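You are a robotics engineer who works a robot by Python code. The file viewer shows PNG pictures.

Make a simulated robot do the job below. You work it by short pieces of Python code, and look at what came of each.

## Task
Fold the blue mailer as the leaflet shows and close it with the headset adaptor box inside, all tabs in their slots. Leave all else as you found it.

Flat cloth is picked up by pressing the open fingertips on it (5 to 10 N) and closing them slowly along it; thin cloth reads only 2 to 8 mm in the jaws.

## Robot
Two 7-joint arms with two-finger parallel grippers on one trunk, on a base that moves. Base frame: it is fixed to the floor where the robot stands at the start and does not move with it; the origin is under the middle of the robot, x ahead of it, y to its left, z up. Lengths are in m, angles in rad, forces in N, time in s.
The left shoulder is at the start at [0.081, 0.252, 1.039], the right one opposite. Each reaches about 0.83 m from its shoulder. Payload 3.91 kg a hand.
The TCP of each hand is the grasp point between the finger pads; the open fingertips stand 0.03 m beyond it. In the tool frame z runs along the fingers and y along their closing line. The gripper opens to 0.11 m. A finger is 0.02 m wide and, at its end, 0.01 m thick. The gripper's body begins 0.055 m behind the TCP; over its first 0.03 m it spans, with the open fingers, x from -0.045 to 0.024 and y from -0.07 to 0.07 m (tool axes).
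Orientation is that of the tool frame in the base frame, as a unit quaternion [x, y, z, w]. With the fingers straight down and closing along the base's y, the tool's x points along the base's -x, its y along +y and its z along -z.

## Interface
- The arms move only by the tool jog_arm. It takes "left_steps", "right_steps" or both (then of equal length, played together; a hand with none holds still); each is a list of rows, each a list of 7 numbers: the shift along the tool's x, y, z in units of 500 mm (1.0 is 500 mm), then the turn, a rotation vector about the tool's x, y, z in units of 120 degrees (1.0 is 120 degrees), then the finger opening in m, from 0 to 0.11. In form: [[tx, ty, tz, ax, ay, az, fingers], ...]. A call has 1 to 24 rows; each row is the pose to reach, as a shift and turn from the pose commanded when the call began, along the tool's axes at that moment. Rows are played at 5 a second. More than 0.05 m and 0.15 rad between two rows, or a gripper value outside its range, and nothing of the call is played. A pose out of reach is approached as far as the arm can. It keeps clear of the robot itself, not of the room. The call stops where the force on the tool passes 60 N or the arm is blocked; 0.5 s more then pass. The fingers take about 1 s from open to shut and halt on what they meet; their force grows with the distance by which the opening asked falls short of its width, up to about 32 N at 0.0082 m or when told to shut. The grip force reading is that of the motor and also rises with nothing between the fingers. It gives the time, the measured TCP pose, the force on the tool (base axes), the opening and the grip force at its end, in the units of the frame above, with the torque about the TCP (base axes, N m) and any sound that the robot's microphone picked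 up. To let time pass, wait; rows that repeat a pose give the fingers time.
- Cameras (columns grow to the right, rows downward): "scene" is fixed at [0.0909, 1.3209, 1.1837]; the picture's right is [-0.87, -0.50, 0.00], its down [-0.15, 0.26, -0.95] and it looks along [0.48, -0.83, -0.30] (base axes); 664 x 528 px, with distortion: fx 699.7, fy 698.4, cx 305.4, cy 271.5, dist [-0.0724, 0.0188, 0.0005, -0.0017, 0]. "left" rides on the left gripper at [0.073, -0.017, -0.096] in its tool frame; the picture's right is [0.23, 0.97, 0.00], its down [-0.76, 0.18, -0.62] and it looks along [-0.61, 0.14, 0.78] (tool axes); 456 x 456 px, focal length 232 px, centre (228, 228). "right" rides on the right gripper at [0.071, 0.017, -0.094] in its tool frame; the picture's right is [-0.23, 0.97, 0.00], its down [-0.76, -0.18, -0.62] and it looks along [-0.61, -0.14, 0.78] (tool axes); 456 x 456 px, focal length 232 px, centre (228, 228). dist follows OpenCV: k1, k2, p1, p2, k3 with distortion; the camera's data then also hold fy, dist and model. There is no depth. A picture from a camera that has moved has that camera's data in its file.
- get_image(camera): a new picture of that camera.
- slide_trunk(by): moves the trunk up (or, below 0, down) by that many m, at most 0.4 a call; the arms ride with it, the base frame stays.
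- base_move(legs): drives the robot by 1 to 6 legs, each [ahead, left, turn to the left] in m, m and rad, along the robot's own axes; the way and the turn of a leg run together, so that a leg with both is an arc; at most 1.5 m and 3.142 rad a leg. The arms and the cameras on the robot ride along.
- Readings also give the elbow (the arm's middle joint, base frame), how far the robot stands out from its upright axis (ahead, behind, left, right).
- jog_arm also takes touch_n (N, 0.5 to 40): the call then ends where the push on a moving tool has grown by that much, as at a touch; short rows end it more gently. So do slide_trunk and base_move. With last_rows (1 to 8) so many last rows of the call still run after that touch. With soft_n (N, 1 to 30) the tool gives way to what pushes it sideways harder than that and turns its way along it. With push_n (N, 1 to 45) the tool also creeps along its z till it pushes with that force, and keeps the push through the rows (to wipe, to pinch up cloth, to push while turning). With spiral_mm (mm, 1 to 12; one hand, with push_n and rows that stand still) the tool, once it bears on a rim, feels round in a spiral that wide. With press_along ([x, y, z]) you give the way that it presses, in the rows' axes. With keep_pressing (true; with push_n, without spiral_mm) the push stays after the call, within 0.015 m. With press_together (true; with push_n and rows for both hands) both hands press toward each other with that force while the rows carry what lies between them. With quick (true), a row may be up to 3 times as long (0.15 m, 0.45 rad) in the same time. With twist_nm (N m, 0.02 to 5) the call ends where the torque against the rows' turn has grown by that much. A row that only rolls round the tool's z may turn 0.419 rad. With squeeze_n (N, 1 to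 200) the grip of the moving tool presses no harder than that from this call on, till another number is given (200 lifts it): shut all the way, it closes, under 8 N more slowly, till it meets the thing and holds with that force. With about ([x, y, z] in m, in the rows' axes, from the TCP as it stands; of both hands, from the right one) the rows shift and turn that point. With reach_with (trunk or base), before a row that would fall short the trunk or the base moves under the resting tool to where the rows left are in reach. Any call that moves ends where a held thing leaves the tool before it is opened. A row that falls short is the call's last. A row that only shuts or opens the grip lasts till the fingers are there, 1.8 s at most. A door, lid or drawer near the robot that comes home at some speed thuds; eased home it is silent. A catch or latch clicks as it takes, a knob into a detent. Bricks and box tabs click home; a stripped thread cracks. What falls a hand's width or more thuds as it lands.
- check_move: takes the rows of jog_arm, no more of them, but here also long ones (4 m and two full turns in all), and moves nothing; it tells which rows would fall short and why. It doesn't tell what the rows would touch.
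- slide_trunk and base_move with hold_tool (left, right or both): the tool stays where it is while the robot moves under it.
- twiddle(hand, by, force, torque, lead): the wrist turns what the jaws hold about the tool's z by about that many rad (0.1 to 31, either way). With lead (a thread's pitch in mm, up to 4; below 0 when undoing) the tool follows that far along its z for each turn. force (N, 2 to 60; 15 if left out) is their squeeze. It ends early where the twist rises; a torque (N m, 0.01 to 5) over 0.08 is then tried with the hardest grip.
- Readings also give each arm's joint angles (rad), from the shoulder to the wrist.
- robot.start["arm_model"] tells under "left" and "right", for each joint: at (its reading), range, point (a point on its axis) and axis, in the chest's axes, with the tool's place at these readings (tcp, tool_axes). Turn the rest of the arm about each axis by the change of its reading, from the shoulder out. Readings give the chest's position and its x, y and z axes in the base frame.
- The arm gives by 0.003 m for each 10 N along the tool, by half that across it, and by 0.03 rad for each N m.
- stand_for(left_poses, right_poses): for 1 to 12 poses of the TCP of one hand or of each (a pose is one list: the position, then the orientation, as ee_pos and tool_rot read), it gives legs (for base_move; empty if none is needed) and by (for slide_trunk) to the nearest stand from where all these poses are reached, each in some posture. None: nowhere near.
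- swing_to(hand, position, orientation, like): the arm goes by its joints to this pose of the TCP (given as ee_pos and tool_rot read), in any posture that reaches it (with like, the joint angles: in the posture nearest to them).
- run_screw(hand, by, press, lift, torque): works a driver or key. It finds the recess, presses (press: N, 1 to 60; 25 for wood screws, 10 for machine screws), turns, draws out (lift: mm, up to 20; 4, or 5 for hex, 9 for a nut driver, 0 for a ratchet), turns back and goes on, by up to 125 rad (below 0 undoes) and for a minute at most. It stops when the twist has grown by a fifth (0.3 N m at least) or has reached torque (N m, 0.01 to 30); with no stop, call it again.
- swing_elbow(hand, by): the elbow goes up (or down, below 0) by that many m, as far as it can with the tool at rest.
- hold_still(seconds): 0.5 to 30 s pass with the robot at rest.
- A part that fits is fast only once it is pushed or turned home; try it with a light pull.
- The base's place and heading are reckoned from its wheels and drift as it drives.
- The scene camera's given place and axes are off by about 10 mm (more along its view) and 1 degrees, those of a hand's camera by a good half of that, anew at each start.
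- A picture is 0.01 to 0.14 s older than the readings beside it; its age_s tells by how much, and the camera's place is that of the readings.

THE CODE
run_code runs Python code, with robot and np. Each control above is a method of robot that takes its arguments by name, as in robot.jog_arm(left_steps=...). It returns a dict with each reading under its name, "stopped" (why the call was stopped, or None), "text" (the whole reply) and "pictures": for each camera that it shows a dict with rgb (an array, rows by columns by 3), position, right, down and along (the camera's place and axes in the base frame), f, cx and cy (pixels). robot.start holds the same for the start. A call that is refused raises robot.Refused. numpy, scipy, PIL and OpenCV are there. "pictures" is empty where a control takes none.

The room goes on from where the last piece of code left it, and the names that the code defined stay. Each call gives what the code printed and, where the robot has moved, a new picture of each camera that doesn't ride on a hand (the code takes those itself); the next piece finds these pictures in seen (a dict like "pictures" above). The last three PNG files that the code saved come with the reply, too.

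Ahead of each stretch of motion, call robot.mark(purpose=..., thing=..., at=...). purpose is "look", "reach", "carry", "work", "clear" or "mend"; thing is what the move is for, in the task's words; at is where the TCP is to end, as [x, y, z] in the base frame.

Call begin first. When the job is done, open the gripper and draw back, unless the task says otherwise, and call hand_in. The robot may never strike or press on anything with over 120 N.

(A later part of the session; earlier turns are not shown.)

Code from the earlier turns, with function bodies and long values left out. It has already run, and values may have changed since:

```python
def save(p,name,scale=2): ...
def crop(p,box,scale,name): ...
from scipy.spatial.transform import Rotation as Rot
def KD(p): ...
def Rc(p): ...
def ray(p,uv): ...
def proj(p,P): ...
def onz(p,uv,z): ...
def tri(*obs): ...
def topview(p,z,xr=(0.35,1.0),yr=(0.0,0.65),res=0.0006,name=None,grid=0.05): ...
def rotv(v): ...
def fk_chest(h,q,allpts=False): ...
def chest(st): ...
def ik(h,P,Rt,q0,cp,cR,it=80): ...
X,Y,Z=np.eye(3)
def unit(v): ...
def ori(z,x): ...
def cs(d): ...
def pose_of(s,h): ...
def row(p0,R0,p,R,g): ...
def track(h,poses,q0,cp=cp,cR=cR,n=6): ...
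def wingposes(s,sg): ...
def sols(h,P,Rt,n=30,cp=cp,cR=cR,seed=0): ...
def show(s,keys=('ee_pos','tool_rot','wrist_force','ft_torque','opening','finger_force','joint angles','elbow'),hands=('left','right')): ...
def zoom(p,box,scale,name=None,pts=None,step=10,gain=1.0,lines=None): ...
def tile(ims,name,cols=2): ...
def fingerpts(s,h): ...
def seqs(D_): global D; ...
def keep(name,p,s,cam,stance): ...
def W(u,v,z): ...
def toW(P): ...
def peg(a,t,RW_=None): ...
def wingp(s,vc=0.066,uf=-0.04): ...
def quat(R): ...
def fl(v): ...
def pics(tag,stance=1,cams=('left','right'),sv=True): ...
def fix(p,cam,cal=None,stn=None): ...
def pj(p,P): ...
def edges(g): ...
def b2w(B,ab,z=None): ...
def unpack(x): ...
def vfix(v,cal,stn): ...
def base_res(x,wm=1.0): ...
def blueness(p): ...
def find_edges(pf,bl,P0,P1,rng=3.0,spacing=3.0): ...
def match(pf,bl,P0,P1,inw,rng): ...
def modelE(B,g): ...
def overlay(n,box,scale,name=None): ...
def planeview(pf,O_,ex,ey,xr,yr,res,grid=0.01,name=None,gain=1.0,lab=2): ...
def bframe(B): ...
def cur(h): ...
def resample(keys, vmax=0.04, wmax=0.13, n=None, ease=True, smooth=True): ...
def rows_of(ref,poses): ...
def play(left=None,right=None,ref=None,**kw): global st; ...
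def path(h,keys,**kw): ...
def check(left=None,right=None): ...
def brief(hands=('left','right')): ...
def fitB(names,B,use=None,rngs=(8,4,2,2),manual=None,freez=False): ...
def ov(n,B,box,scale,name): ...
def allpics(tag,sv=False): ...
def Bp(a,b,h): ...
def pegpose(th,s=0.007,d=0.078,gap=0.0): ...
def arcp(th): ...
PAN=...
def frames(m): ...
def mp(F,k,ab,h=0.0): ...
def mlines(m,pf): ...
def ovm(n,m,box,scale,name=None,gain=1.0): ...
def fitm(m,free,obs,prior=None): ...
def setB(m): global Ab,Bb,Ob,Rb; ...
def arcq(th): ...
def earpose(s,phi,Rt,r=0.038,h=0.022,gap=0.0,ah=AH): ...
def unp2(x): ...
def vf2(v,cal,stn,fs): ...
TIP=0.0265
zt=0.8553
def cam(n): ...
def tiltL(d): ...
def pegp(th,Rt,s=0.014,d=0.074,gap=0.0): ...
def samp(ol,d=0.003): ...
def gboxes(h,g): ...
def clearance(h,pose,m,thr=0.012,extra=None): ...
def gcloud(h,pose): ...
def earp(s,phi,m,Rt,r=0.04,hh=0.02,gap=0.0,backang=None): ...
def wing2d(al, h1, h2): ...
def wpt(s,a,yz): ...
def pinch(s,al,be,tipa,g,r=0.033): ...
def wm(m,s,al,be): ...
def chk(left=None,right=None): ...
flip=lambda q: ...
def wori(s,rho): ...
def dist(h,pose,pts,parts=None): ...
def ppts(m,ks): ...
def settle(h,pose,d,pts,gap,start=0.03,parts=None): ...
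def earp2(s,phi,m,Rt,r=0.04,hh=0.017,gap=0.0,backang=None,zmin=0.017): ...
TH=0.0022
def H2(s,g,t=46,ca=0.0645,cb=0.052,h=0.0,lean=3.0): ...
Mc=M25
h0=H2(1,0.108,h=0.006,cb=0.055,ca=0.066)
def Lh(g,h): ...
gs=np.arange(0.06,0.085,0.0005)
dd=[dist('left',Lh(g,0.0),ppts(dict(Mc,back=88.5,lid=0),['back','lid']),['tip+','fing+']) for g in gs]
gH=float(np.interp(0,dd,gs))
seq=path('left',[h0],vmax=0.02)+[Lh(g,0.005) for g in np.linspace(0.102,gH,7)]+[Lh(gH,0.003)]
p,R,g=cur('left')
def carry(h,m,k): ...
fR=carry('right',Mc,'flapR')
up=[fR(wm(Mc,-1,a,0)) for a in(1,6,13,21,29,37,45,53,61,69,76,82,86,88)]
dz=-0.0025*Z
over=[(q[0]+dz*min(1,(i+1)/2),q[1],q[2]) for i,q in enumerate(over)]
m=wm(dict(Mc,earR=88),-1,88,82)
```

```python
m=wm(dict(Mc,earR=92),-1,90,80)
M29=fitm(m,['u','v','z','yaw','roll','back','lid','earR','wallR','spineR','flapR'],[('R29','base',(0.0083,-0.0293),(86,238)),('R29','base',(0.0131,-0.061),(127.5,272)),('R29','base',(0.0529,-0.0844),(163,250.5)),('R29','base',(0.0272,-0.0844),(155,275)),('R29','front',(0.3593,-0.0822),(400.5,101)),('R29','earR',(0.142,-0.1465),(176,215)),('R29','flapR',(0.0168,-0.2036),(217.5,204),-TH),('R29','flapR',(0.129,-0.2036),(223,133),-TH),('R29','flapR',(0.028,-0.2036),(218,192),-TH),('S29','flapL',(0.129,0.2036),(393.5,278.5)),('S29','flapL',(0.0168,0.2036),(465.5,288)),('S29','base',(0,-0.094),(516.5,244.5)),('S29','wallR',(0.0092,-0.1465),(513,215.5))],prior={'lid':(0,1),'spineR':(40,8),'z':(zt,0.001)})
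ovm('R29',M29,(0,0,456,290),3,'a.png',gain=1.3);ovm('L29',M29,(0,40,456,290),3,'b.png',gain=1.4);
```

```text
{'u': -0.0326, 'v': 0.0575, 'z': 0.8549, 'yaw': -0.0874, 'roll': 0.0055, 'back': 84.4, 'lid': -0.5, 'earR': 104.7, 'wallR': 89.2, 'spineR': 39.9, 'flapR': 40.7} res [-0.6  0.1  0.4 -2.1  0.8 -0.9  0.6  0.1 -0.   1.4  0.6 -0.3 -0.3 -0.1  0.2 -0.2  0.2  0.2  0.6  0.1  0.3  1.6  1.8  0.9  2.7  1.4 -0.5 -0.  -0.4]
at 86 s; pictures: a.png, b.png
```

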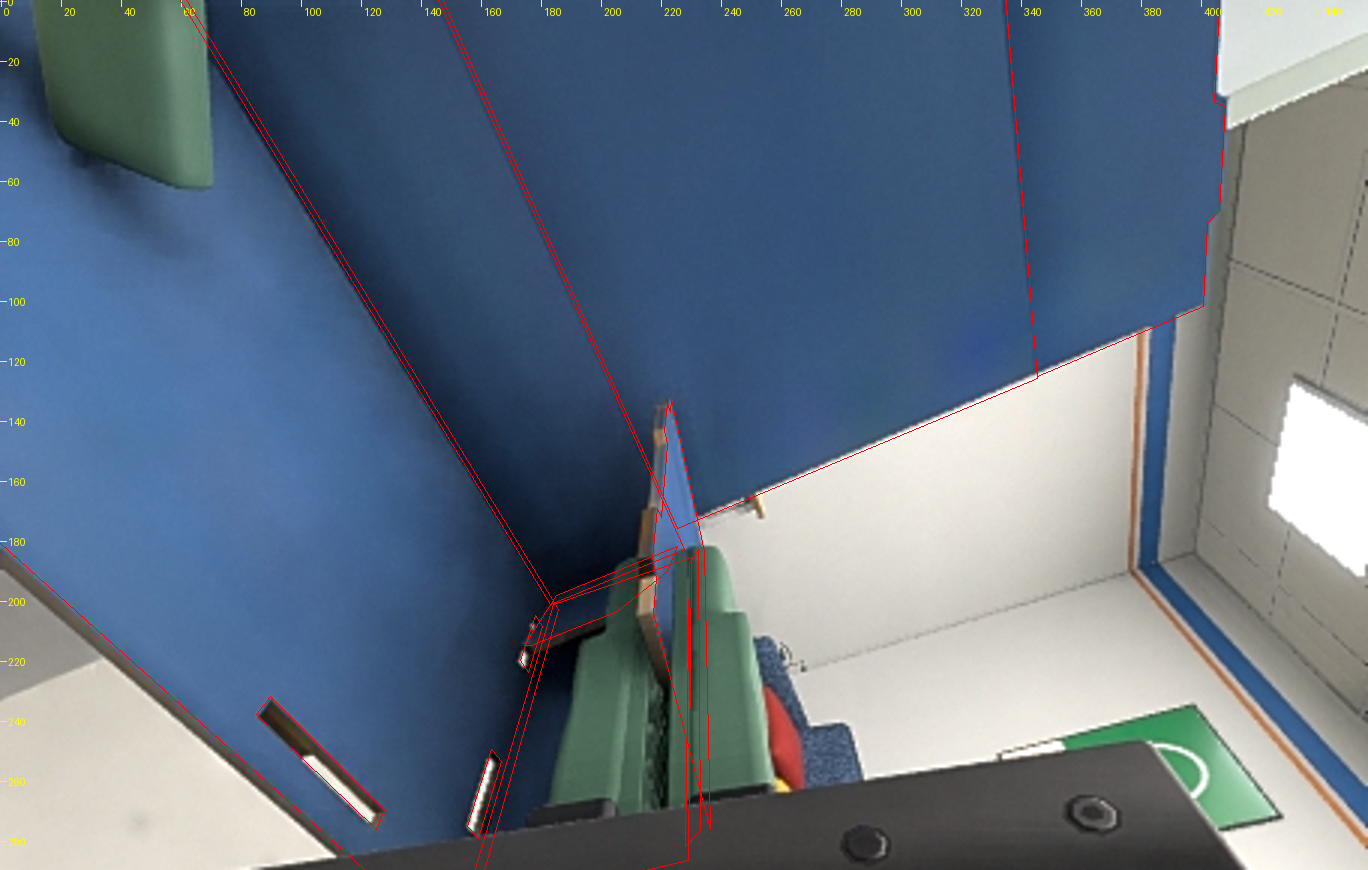

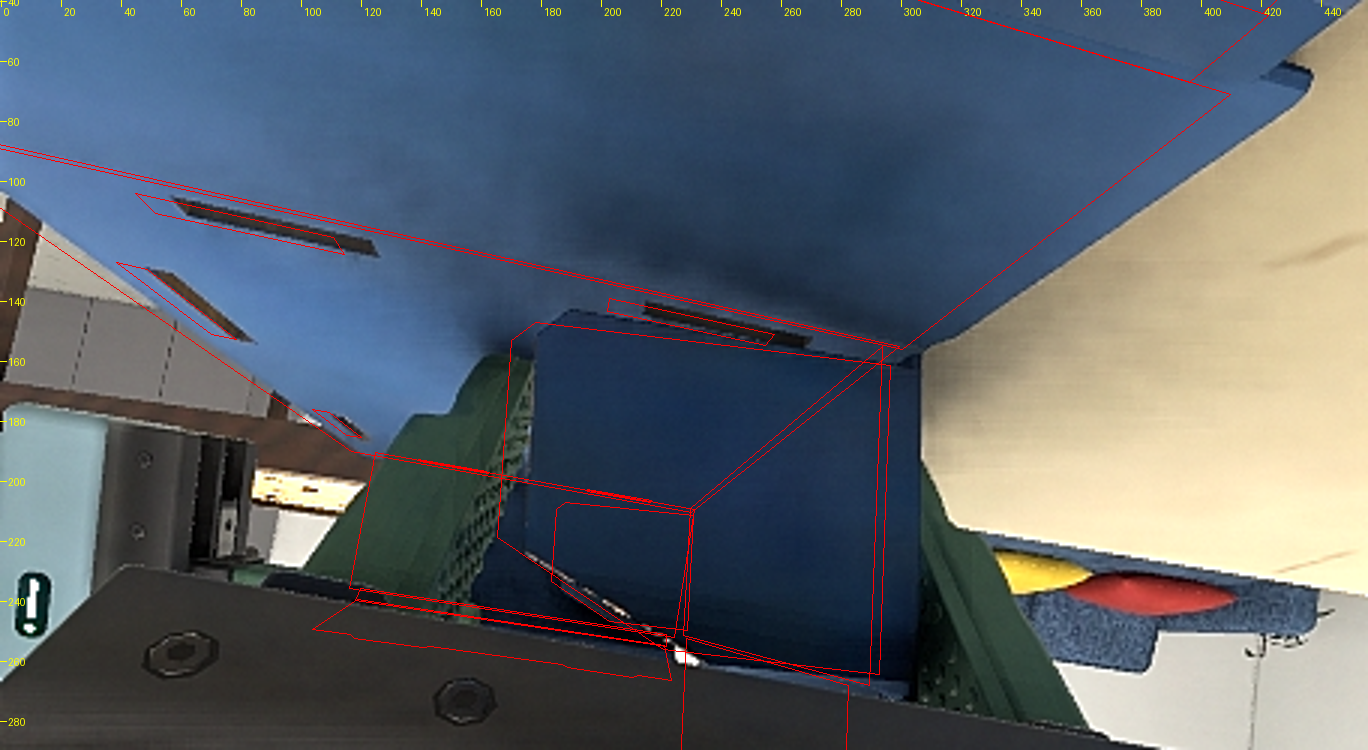

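```python
HB=0.0937;LW=0.0528;LS=0.006
def wing2d(al,h1,h2):
    d=lambda a:np.array(cs(a));p1=LW*d(al);p2=p1+LS*d(al+h1);return p1,p2,d(al),d(al+h1+h2)
def wpt(s,a,yz): return Bp(a,s*(HB+yz[0]),yz[1]-TH/2)
for s,n in((1,'L'),(-1,'R')): PAN['wall'+n]=('base',(0,s*HB),(0,s),PAN['wall'+n][3])
FT=0.011
def forkAB(s,A,psi_,g,tipa):
    # A: centre of the outer finger's pad face; psi_: direction from A to B
    e=np.array(cs(psi_));return (wpt(s,tipa-TIP,np.array(A)+e*g/2),wori(s,psi_-90),g)
def fork(s,al,be,xA,rB,tipa,gA=0.0,gB=0.0,ret=False):
    p1,p2,dw,df=wing2d(al,be/2,be/2);nw=np.array([dw[1],-dw[0]]);nf=np.array([df[1],-df[0]])
    cA=xA*dw;cB=p2+rB*df;A=cA+0.006*nw;B=cB+0.006*nf
    for i in range(30):
        e=unit(B-A);t=np.array([-e[1],e[0]])
        A=cA+nw*(TH/2+gA+0.01*abs(t@nw)+max(0,e@nw)*FT);B=cB+nf*(TH/2+gB+0.01*abs(t@nf)+max(0,-e@nf)*FT)
    ps=np.degrees(np.arctan2(e[1],e[0]));ps=ps+360 if ps<-90 else ps;g=float(np.linalg.norm(B-A))
    return (A,ps,g) if ret else forkAB(s,A,ps,g,tipa)
setB(dict(u=-0.0315,v=0.0572,yaw=-0.084));Mc=dict(Mc,u=-0.0315,v=0.0572,yaw=-0.084,back=85,earR=84)
fR=carry('right',wm(Mc,-1,90,80),'flapR')
rest=wm(Mc,-1,44,37);tipa=0.055
back_=[fR(wm(Mc,-1,a,b)) for a,b in((89,77),(86,72),(81,67),(76,63),(70,58),(64,53),(58,48),(52,43),(47,40))]
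A0,ps0,g0=fork(-1,44,37,0.032,0.036,tipa,0.006,0.009,ret=True);print(A0,ps0,g0)
keys=[back_[-1],forkAB(-1,(0.066,0.066),164,0.034,tipa),forkAB(-1,(0.062,0.035),135,0.07,tipa),forkAB(-1,(0.040,0.012),105,0.094,tipa),forkAB(-1,A0,82,0.096,tipa),forkAB(-1,A0,ps0,0.088,tipa),forkAB(-1,A0,ps0,g0,tipa)]
tr=resample(keys,vmax=0.015,wmax=0.125)
for q in tr: print(round(q[2],3),clearance('right',q,rest,thr=0.015))
print(chk(right=(back_+tr)[::2]))
for al,be in((44,37),(60,37),(75,37),(89,37),(89,60),(89,90),(89,120),(89,150),(89,165),(90,180)):
    xA=np.interp(be,[37,120,180],[0.032,0.03,0.026]);rB=np.interp(be,[37,120,180],[0.036,0.034,0.027]);print(al,be,fork(-1,al,be,xA,rB,tipa,ret=True),clearance('right',fork(-1,al,be,xA,rB,tipa),wm(Mc,-1,al,be),thr=0.005))
```

```text
grip in panel [ 0.0296 -0.1818  0.    ] [-89.5839  -0.2377 -89.9717]
[0.0345 0.0104] 63.96480630964364 0.07136192727286242
0.008 fing+/flapR:-0.4 tip+/flapR:-0.4 fing-/flapR:5.4 tip-/flapR:5.5
0.025 fing-/flapR:7.6 tip-/flapR:7.7 fing+/flapR:13.9 tip+/flapR:14.0
0.038 fing-/flapR:11.4 tip-/flapR:11.6
0.046 
0.054 
0.062 
0.07 
0.075 
0.08 
0.086 
0.091 fing+/wallR:13.6 tip+/wallR:14.0
0.094 fing+/wallR:11.5 tip+/wallR:12.1
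0.095 fing+/wallR:9.6 tip+/wallR:10.2 fing-/flapR:14.8
0.095 fing+/wallR:8.4 fing-/flapR:9.0 tip+/wallR:9.1 tip-/flapR:9.2
0.096 fing+/wallR:7.0 tip+/wallR:7.7 fing-/flapR:8.5 tip-/flapR:8.5
0.093 fing+/wallR:5.4 tip+/wallR:6.3 fing-/flapR:7.5 tip-/flapR:7.5
0.091 fing+/wallR:5.6 tip+/wallR:6.5 fing-/flapR:8.0 tip-/flapR:8.6
0.085 fing+/wallR:5.0 tip+/wallR:6.0 fing-/flapR:12.4 tip-/flapR:13.4
0.071 fing+/wallR:5.1 tip+/wallR:6.0 fing-/flapR:8.0 tip-/flapR:9.0
right hand would fall short: row 13, 14 (row 13: joint 3, 6, 7 at its end (1 is at the shoulder); short by 0.006 m and 2.094 rad; another posture of the arm reaches the last pose; with reach_with the robot looks for a place from which the rows are in reach)
44 37 (array([0.0302, 0.0148]), np.float64(66.30216934525575), 0.06671459950721956) fing-/flapR:-0.9 fing+/wallR:-0.8 tip-/flapR:0.1 tip+/wallR:0.2
60 37 (array([0.025 , 0.0225]), np.float64(82.30216934525575), 0.06671459950721957) fing-/flapR:-0.9 fing+/wallR:-0.8 tip-/flapR:0.1 tip+/wallR:0.2
75 37 (array([0.0183, 0.0282]), np.float64(97.30216934525575), 0.06671459950721956) fing-/flapR:-0.9 fing+/wallR:-0.8 tip-/flapR:0.1 tip+/wallR:0.2
89 37 (array([0.0109, 0.0318]), np.float64(111.30216934525576), 0.06671459950721956) fing-/flapR:-0.9 fing+/wallR:-0.8 tip-/flapR:0.1 tip+/wallR:0.2
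89 60 (array([0.0098, 0.0313]), np.float64(124.47334638894893), 0.06520831783464036) fing-/flapR:-0.9 fing+/wallR:-0.6 tip+/wallR:0.0 tip-/flapR:0.1
89 90 (array([0.0077, 0.0306]), np.float64(141.54108310324992), 0.0581356244022805) fing-/flapR:-0.6 fing+/wallR:-0.4 tip+/wallR:0.0 tip-/flapR:0.6
89 120 (array([0.005 , 0.0299]), np.float64(159.30499586664874), 0.045560735216970114) fing-/flapR:-0.6 fing+/wallR:-0.3 tip-/flapR:0.1 tip+/wallR:0.3
89 150 (array([0.0025, 0.028 ]), np.float64(173.67484122744293), 0.027761458074284824) fing-/flapR:-0.3 fing+/wallR:-0.1 tip-/flapR:0.1 tip+/wallR:0.2
89 165 (array([0.0017, 0.027 ]), np.float64(179.64188333265497), 0.0182697751693466) fing-/flapR:-0.2 fing+/wallR:-0.0 tip+/wallR:0.0 tip-/flapR:0.2
90 180 (array([0.0013, 0.026 ]), np.float64(181.32273630947876), 0.008663989774865592) fing+/wallR:-0.0 fing-/flapR:-0.0 tip+/wallR:0.0 tip-/flapR:0.0
at 86 s; pictures: scene
```

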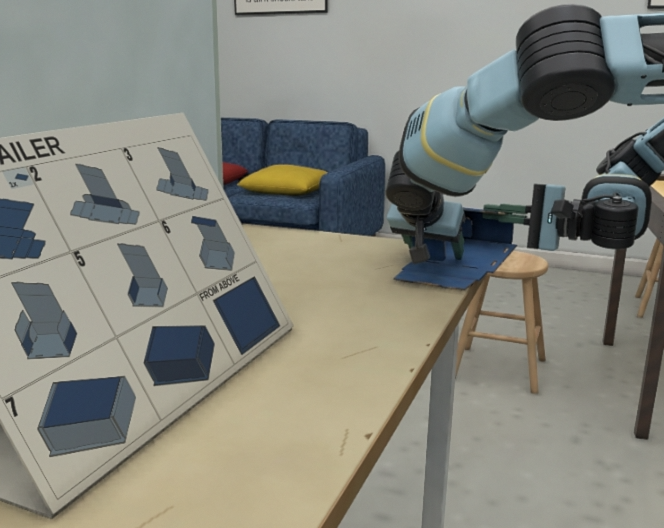

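```python
def rows_of(ref,poses):
    out=[];prev=np.zeros(3)
    for p,R,g in poses:
        r=row(ref[0],ref[1],p,R,min(max(g,0),0.11));v=np.array(r[3:6])*np.radians(120);n=np.linalg.norm(v)
        if n>1e-6:
            v2=v*(1-2*np.pi/n)
            if np.linalg.norm(v2-prev)<np.linalg.norm(v-prev): v=v2
        prev=v;r[3:6]=list(v/np.radians(120));out.append([float(x) for x in r])
    return out
t_=chk(right=(back_+tr)[::2]);print(t_)
if t_.startswith('every'):
    robot.mark(purpose='reach',thing='blue mailer (right wall and flap)',at=fl(tr[-1][0]))
    play(right=back_);brief(['right'])
    play(right=tr);brief();allpics('30')
    ovm('R30',rest,(0,0,456,290),3,'a.png',gain=1.3);ovm('S30',rest,(380,100,620,330),5,'s.png');
```

```text
every row is in reach
Traceback (most recent call last):
  File "code65", line 14, in <module>
    play(right=back_);brief(['right'])
    ~~~~^^^^^^^^^^^^^
  File "code20", line 30, in play
    st=robot.jog_arm(**{h+'_steps':rows_of(refs[h],seq[h][k:k+m]) for h in seq},**kw)
Refused: row 3 steps farther than a row can; nothing moved
at 86 s; pictures: scene
```

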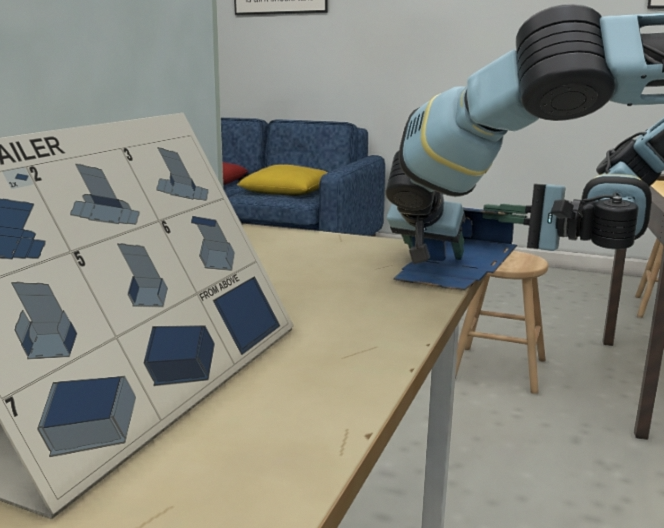

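```python
ts=np.r_[0.04,np.linspace(0.12,0.96,11),1.0]
back_=[fR(wm(Mc,-1,90-43*t,80-40*t)) for t in ts]
robot.mark(purpose='reach',thing='blue mailer (right wall and flap)',at=fl(tr[-1][0]))
play(right=back_);brief(['right'])
play(right=tr);brief();allpics('30')
ovm('R30',rest,(0,0,456,290),3,'a.png',gain=1.3);ovm('S30',rest,(380,100,620,330),5,'s.png');
```

```text
t 89.5 stopped None {}
  right W [-0.0125 -0.0778  0.9282] z [ 0.9974 -0.072  -0.0032] F(W) [ 0.8245 -0.7001  2.7   ] T [-0.05, -0.35, -0.32] open 0.0021 grip 32.2 q [ 0.89  0.63 -1.33  2.09 -0.91 -1.4  -1.55]
t 93.9 stopped None {}
  left W [0.0837 0.1149 0.8808] z [-0.0301 -0.7316 -0.681 ] F(W) [ 0.3047 -0.8409 20.4   ] T [-0.34, 0.77, 0.0] open 0.0692 grip 0.3 q [ 1.94  0.38 -2.21  1.23 -0.23  0.66  1.48]
  right W [-0.0146 -0.0869  0.8964] z [ 0.9963 -0.0856 -0.0022] F(W) [-0.053   0.4089  0.4   ] T [0.0, 0.01, 0.01] open 0.072 grip 0.1 q [ 0.55  0.52 -0.99  2.01 -1.09 -1.13  0.36]
at 94 s; pictures: scene, a.png, s.png
```

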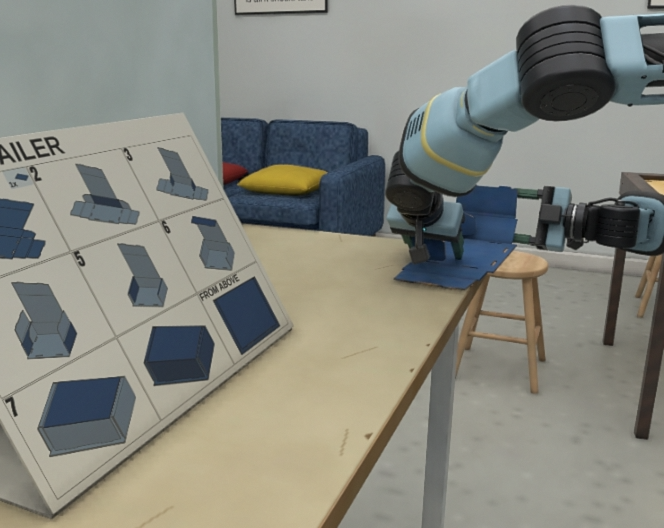

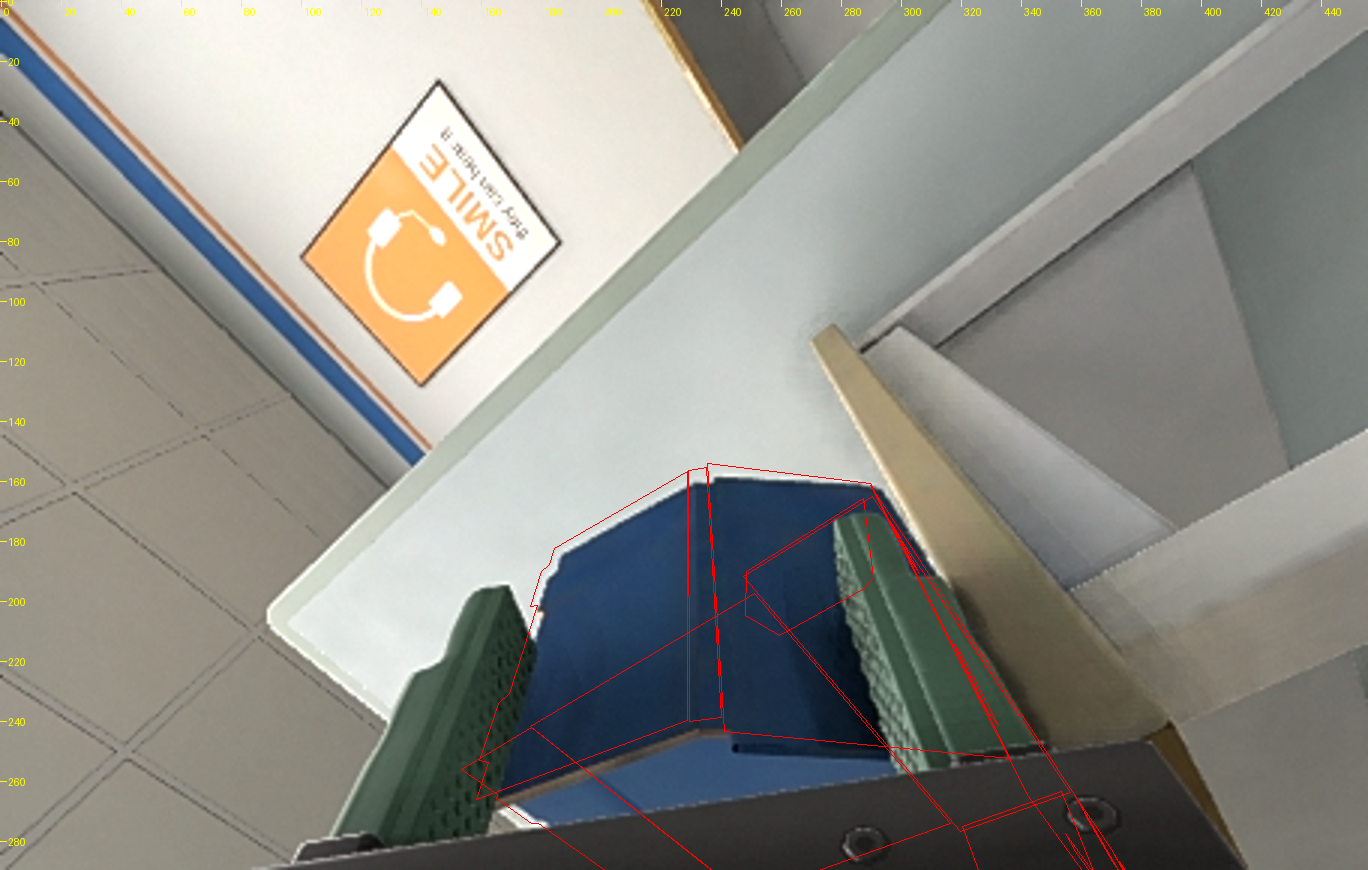

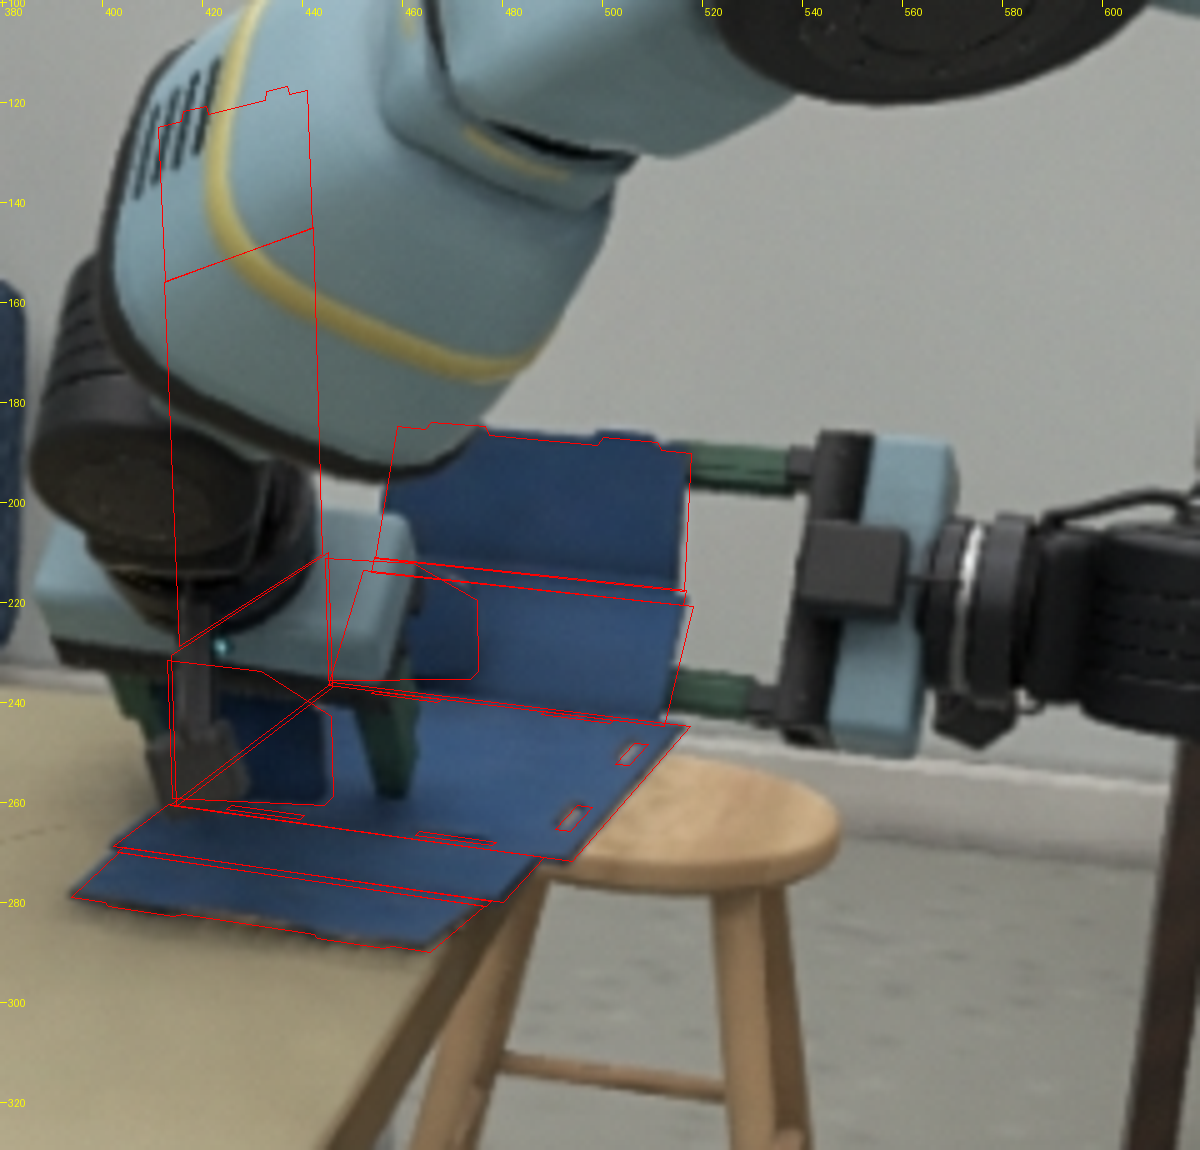

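```python
M30=fitm(rest,['u','v','yaw','wallR','spineR','flapR'],[('R30','wallR',(0.136,-0.1465),(238,158.5)),('R30','wallR',(0.136,-0.0945),(292,162)),('R30','flapR',(0.129,-0.2036),(186.5,184.5)),('R30','wallR',(0.0092,-0.1465),(244,247.5)),('R30','flapR',(0.0168,-0.2036),(165,265)),('R30','flapR',(0.0135,-0.1525),(232,242)),('S30','base',(0,-0.094),(516.5,244.5))],prior={'u':(-0.031,0.002),'v':(0.0572,0.0015),'yaw':(-0.084,0.006),'spineR':(15,10)})
Mc.update(u=M30['u'],v=M30['v'],yaw=M30['yaw']);setB(Mc)
def fk(s,al,be,gA=0.0,gB=0.0):
    return fork(s,al,be,np.interp(be,[37,120,180],[0.032,0.03,0.026]),np.interp(be,[37,120,180],[0.036,0.034,0.027]),tipa,gA,gB)
seq=[fk(-1,48,33,0.003,0.006)]+[fk(-1,a,33,0,0.003) for a in(51,58,65,72,79,85)]+[fk(-1,88,36),fk(-1,89,44)]+[fk(-1,89,b) for b in(55,66,77,88,98,108,117,125,132,138,143,147,150)]
print(chk(right=seq))
robot.mark(purpose='work',thing='blue mailer (right roll-over flap)',at=fl(fk(-1,90,180)[0]))
play(right=seq+[seq[-1]]*2);brief();allpics('31')
m=wm(dict(Mc,earR=90),-1,89,150)
ovm('R31',m,(100,100,356,290),5,'a.png',gain=1.5);zoom(R31,(100,100,356,290),5,'b.png',gain=1.8);ovm('S31',m,(380,130,620,330),5,'s.png');
```

```text
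{'u': -0.0289, 'v': 0.0608, 'yaw': -0.0801, 'wallR': 46.4, 'spineR': 6.8, 'flapR': 26.6} res [-0.3 -0.1 -2.4  0.8  0.7 -0.1  0.1 -0.7 -2.2  1.4  0.2  0.  -0.8  0.6  1.   2.4  0.6 -0.8]
every row is in reach
t 98.9 stopped None {'left_mean force': [3.07, -1.0, 19.77], 'right_mean force': [-1.42, 5.49, 47.11]}
  left W [0.0827 0.116  0.8808] z [-0.027  -0.7322 -0.6805] F(W) [ 3.354  -0.5922 19.3   ] T [-0.32, 0.69, -0.01] open 0.0692 grip 0.0 q [ 1.94  0.38 -2.21  1.23 -0.23  0.66  1.48]
  right W [-0.0069 -0.0179  0.906 ] z [ 0.9964 -0.0799  0.0272] F(W) [-0.0703  5.4447 47.4   ] T [1.43, 0.48, -0.21] open 0.0417 grip 32.2 q [ 0.88  0.43 -1.35  1.9  -1.   -1.41 -1.42]
at 99 s; pictures: scene, a.png, b.png, s.png
```

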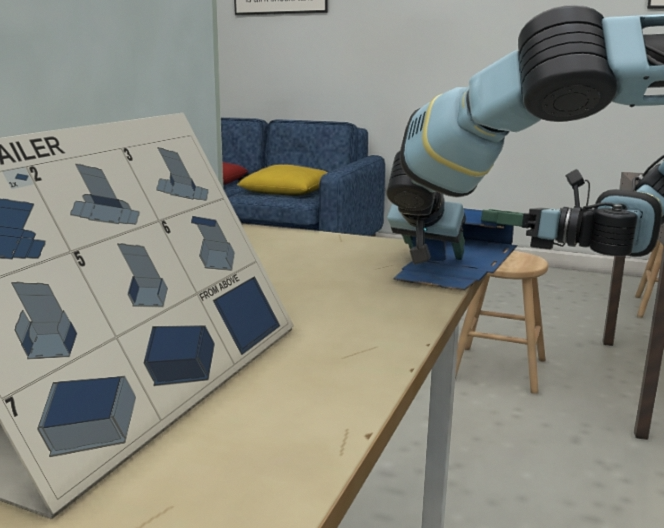

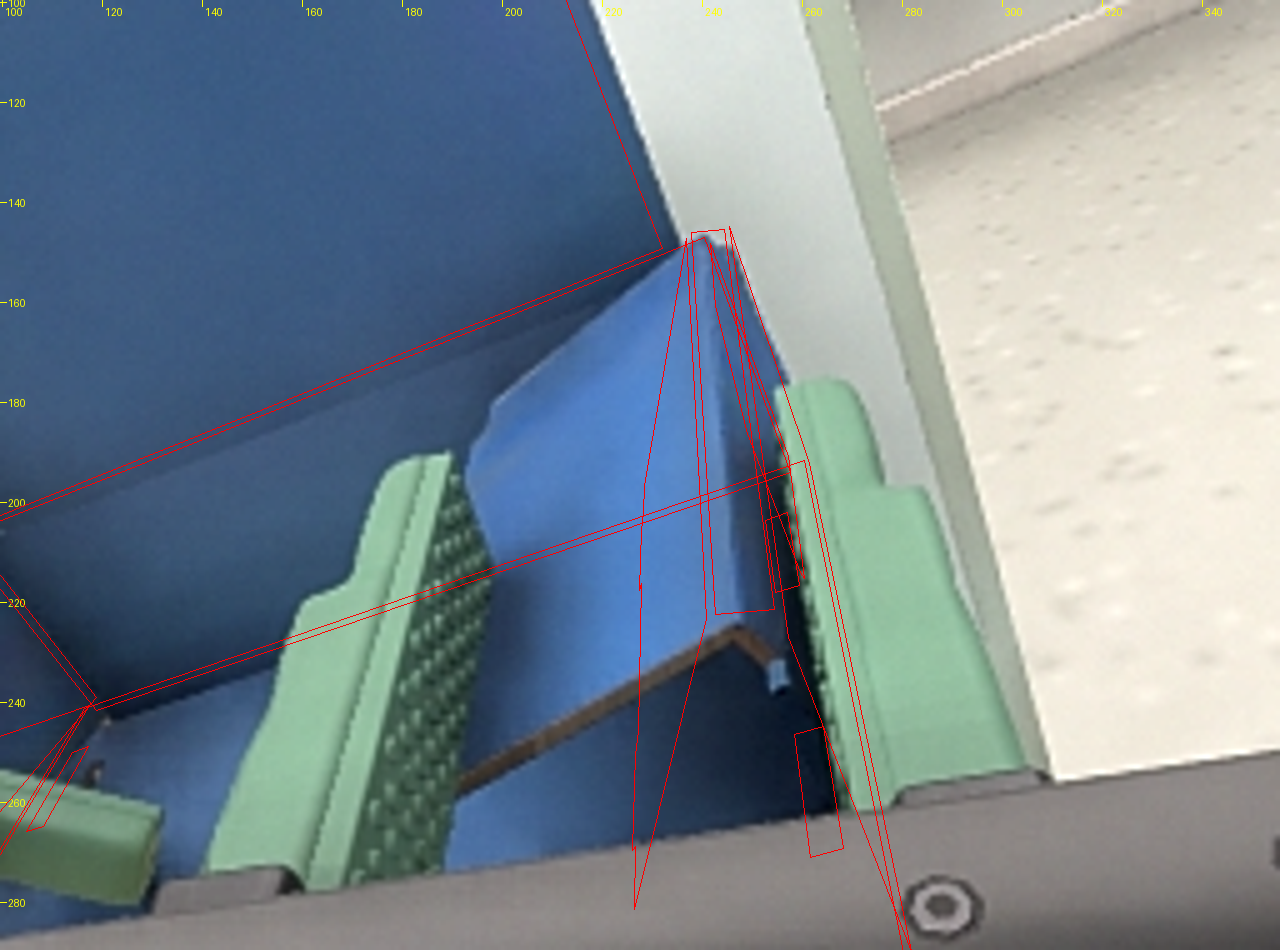

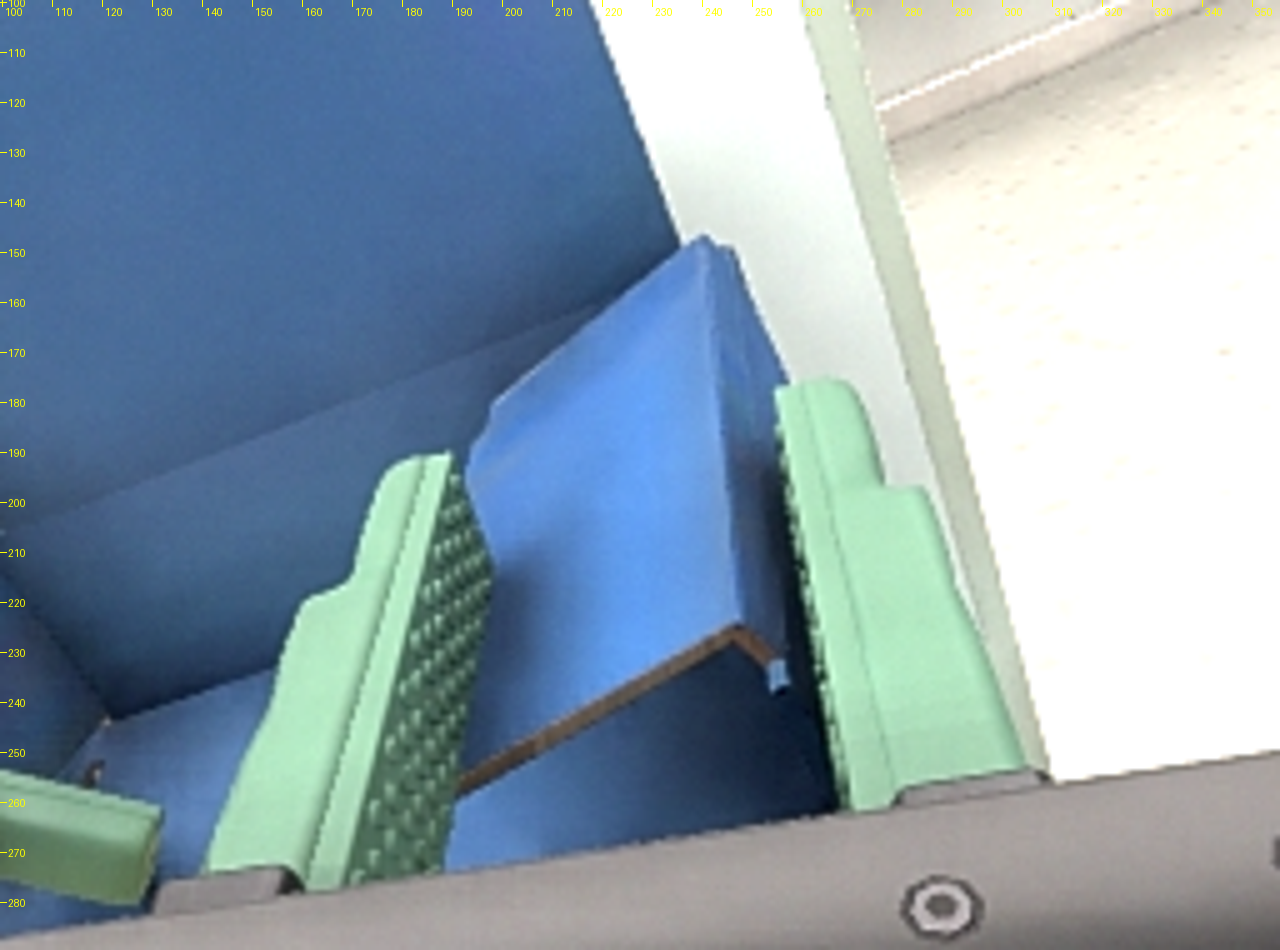

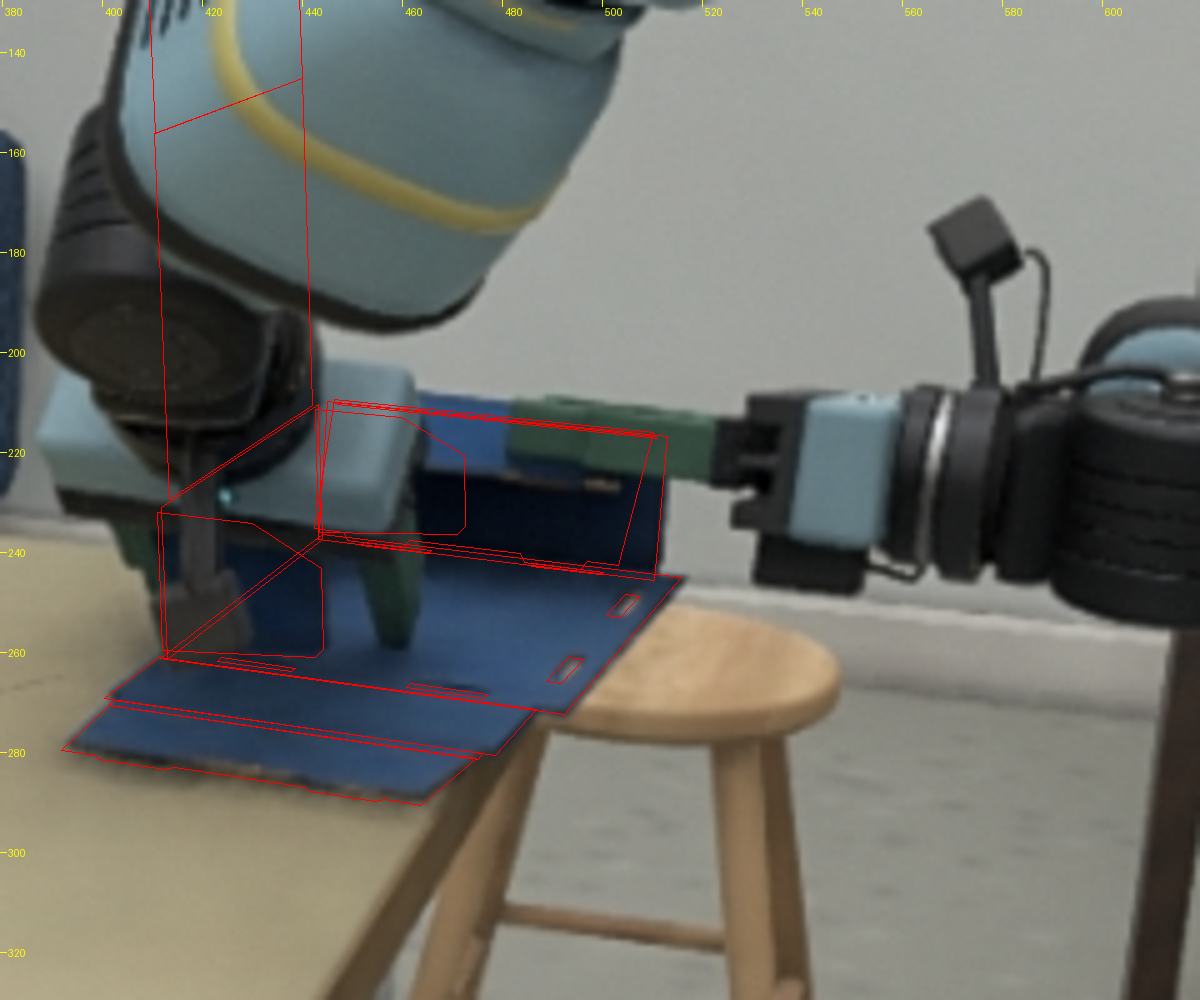

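```python
import inspect
allpics('32')
brief()
print(PAN)
zoom(R32,(0,0,456,456),2.2,'a.png',step=40,gain=1.2)
zoom(L32,(0,0,456,456),2.2,'b.png',step=40,gain=1.2)
pf=cam('S32');c=pj(pf,Bp(0.07,-0.06,0.03))[0];print(c)
zoom(S32,(int(c[0])-70,int(c[1])-60,int(c[0])+70,int(c[1])+50),7,'c.png',gain=1.3)
```

```text
t 98.9 stopped None {'left_mean force': [3.07, -1.0, 19.77], 'right_mean force': [-1.42, 5.49, 47.11]}
  left W [0.0827 0.116  0.8808] z [-0.027  -0.7322 -0.6805] F(W) [ 3.354  -0.5922 19.3   ] T [-0.32, 0.69, -0.01] open 0.0692 grip 0.0 q [ 1.94  0.38 -2.21  1.23 -0.23  0.66  1.48]
  right W [-0.0069 -0.0179  0.906 ] z [ 0.9964 -0.0799  0.0272] F(W) [-0.0703  5.4447 47.4   ] T [1.43, 0.48, -0.21] open 0.0417 grip 32.2 q [ 0.88  0.43 -1.35  1.9  -1.   -1.41 -1.42]
{'base': (None, None, None, [(0, -0.094), (0, 0.094), (0.135, 0.094), (0.135, -0.094)]), 'back': ('base', (0.135, 0), (1, 0), [(0.135, -0.0905), (0.135, 0.0905), (0.187, 0.0905), (0.187, -0.0905)]), 'lid': ('back', (0.188, 0), (1, 0), [(0.188, -0.0822), (0.188, 0.0822), (0.3095, 0.0822), (0.3095, -0.0822)]), 'front': ('lid', (0.3095, 0), (1, 0), [(0.3095, -0.0817), (0.3095, 0.0817), (0.3593, 0.0817), (0.3593, 0.059), (0.3623, 0.057), (0.3623, 0.033), (0.3593, 0.031), (0.3593, -0.031), (0.3623, -0.033), (0.3623, -0.057), (0.3593, -0.059), (0.3593, -0.0817)]), 'earL': ('back', (0, 0.09), (0, 1), [(0.138, 0.09), (0.139, 0.1435), (0.142, 0.1465), (0.169, 0.1465), (0.183, 0.123), (0.1852, 0.09)]), 'wallL': ('base', (0, 0.0937), (0, 1), [(0.0092, 0.093), (0.0092, 0.1465), (0.136, 0.1465), (0.136, 0.093)]), 'spineL': ('wallL', (0, 0.1465), (0, 1), [(0.013, 0.1465), (0.013, 0.1525), (0.1325, 0.1525), (0.1325, 0.1465)]), 'flapL': ('spineL', (0, 0.1525), (0, 1), [(0.0135, 0.1525), (0.0168, 0.2036), (0.028, 0.2036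), (0.03, 0.2066), (0.05, 0.2066), (0.052, 0.2036), (0.093, 0.2036), (0.095, 0.2066), (0.116, 0.2066), (0.118, 0.2036), (0.129, 0.2036), (0.132, 0.1525)]), 'earR': ('back', (0, -0.09), (0, -1), [(0.1852, -0.09), (0.183, -0.123), (0.169, -0.1465), (0.142, -0.1465), (0.139, -0.1435), (0.138, -0.09)]), 'wallR': ('base', (0, -0.0937), (0, -1), [(0.136, -0.093), (0.136, -0.1465), (0.0092, -0.1465), (0.0092, -0.093)]), 'spineR': ('wallR', (0, -0.1465), (0, -1), [(0.1325, -0.1465), (0.1325, -0.1525), (0.013, -0.1525), (0.013, -0.1465)]), 'flapR': ('spineR', (0, -0.1525), (0, -1), [(0.132, -0.1525), (0.129, -0.2036), (0.118, -0.2036), (0.116, -0.2066), (0.095, -0.2066), (0.093, -0.2036), (0.052, -0.2036), (0.05, -0.2066), (0.03, -0.2066), (0.028, -0.2036), (0.0168, -0.2036), (0.0135, -0.1525)])}
[474.4337 228.6446]
at 101 s; pictures: a.png, b.png, c.png
```

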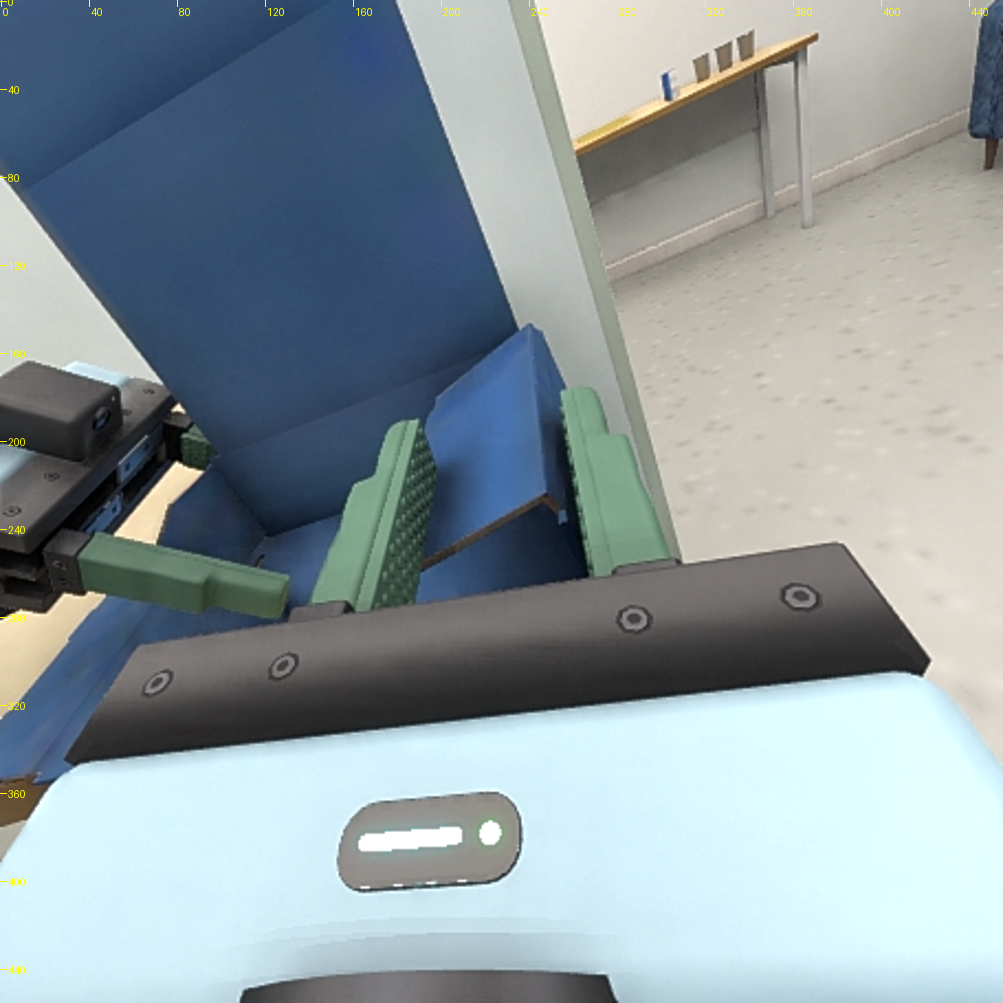

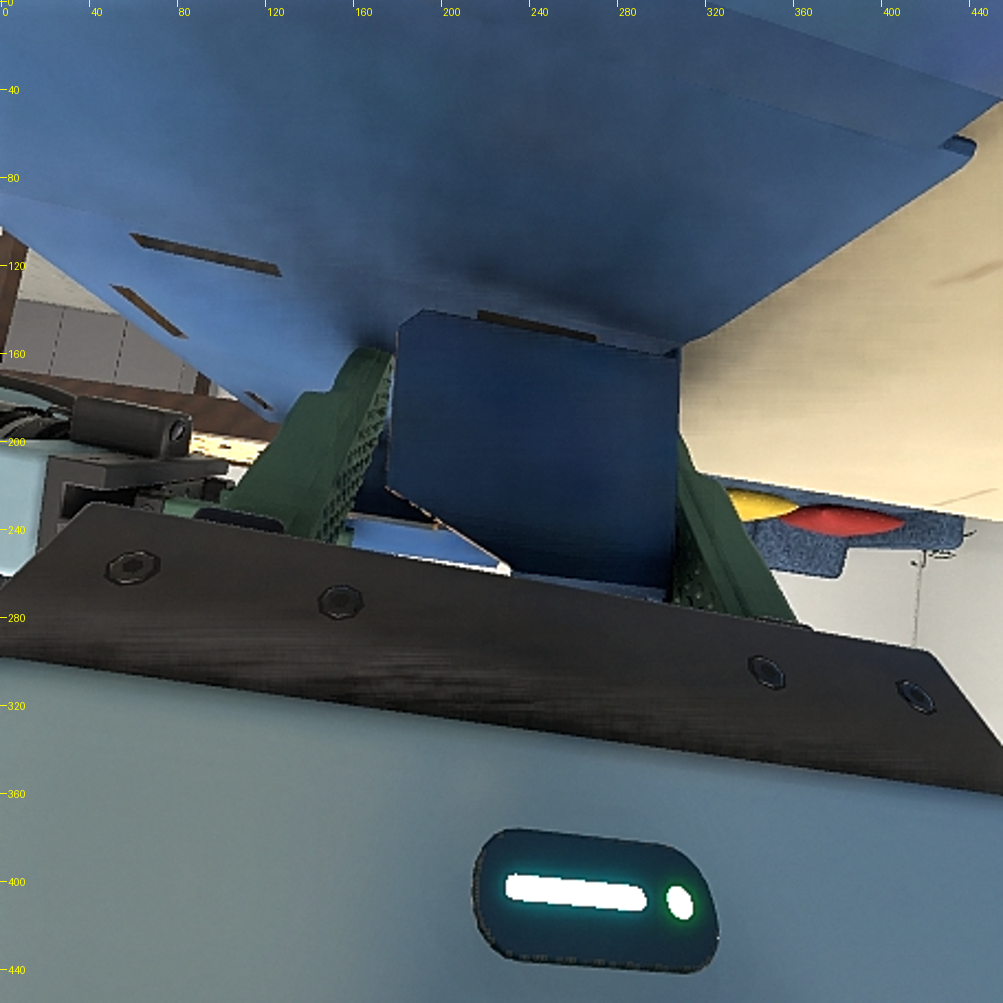

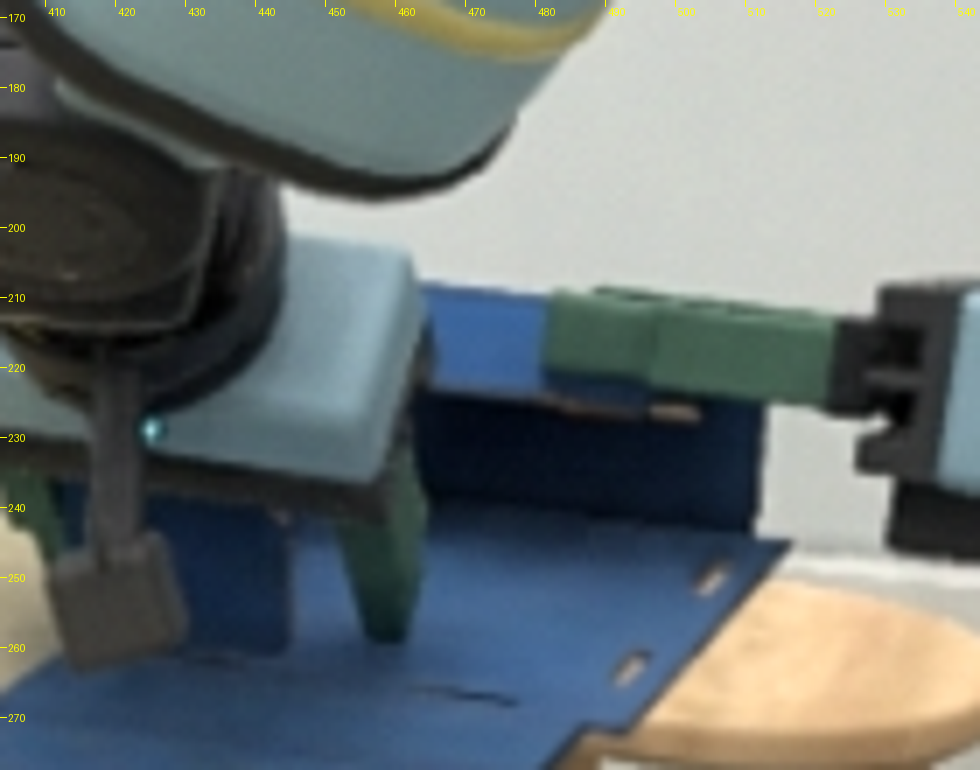

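```python
mJ=dict(Mc,wallR=89,spineR=38,flapR=72,earR=95)
im1=zoom(L32,(140,180,250,280),9,'a.png',gain=2.2)
ovm('L32',mJ,(140,180,250,280),9,'b.png',gain=2.2)
ovm('R32',mJ,(170,130,290,280),7,'c.png',gain=1.5)
```

```text
at 101 s; pictures: a.png, b.png, c.png
```

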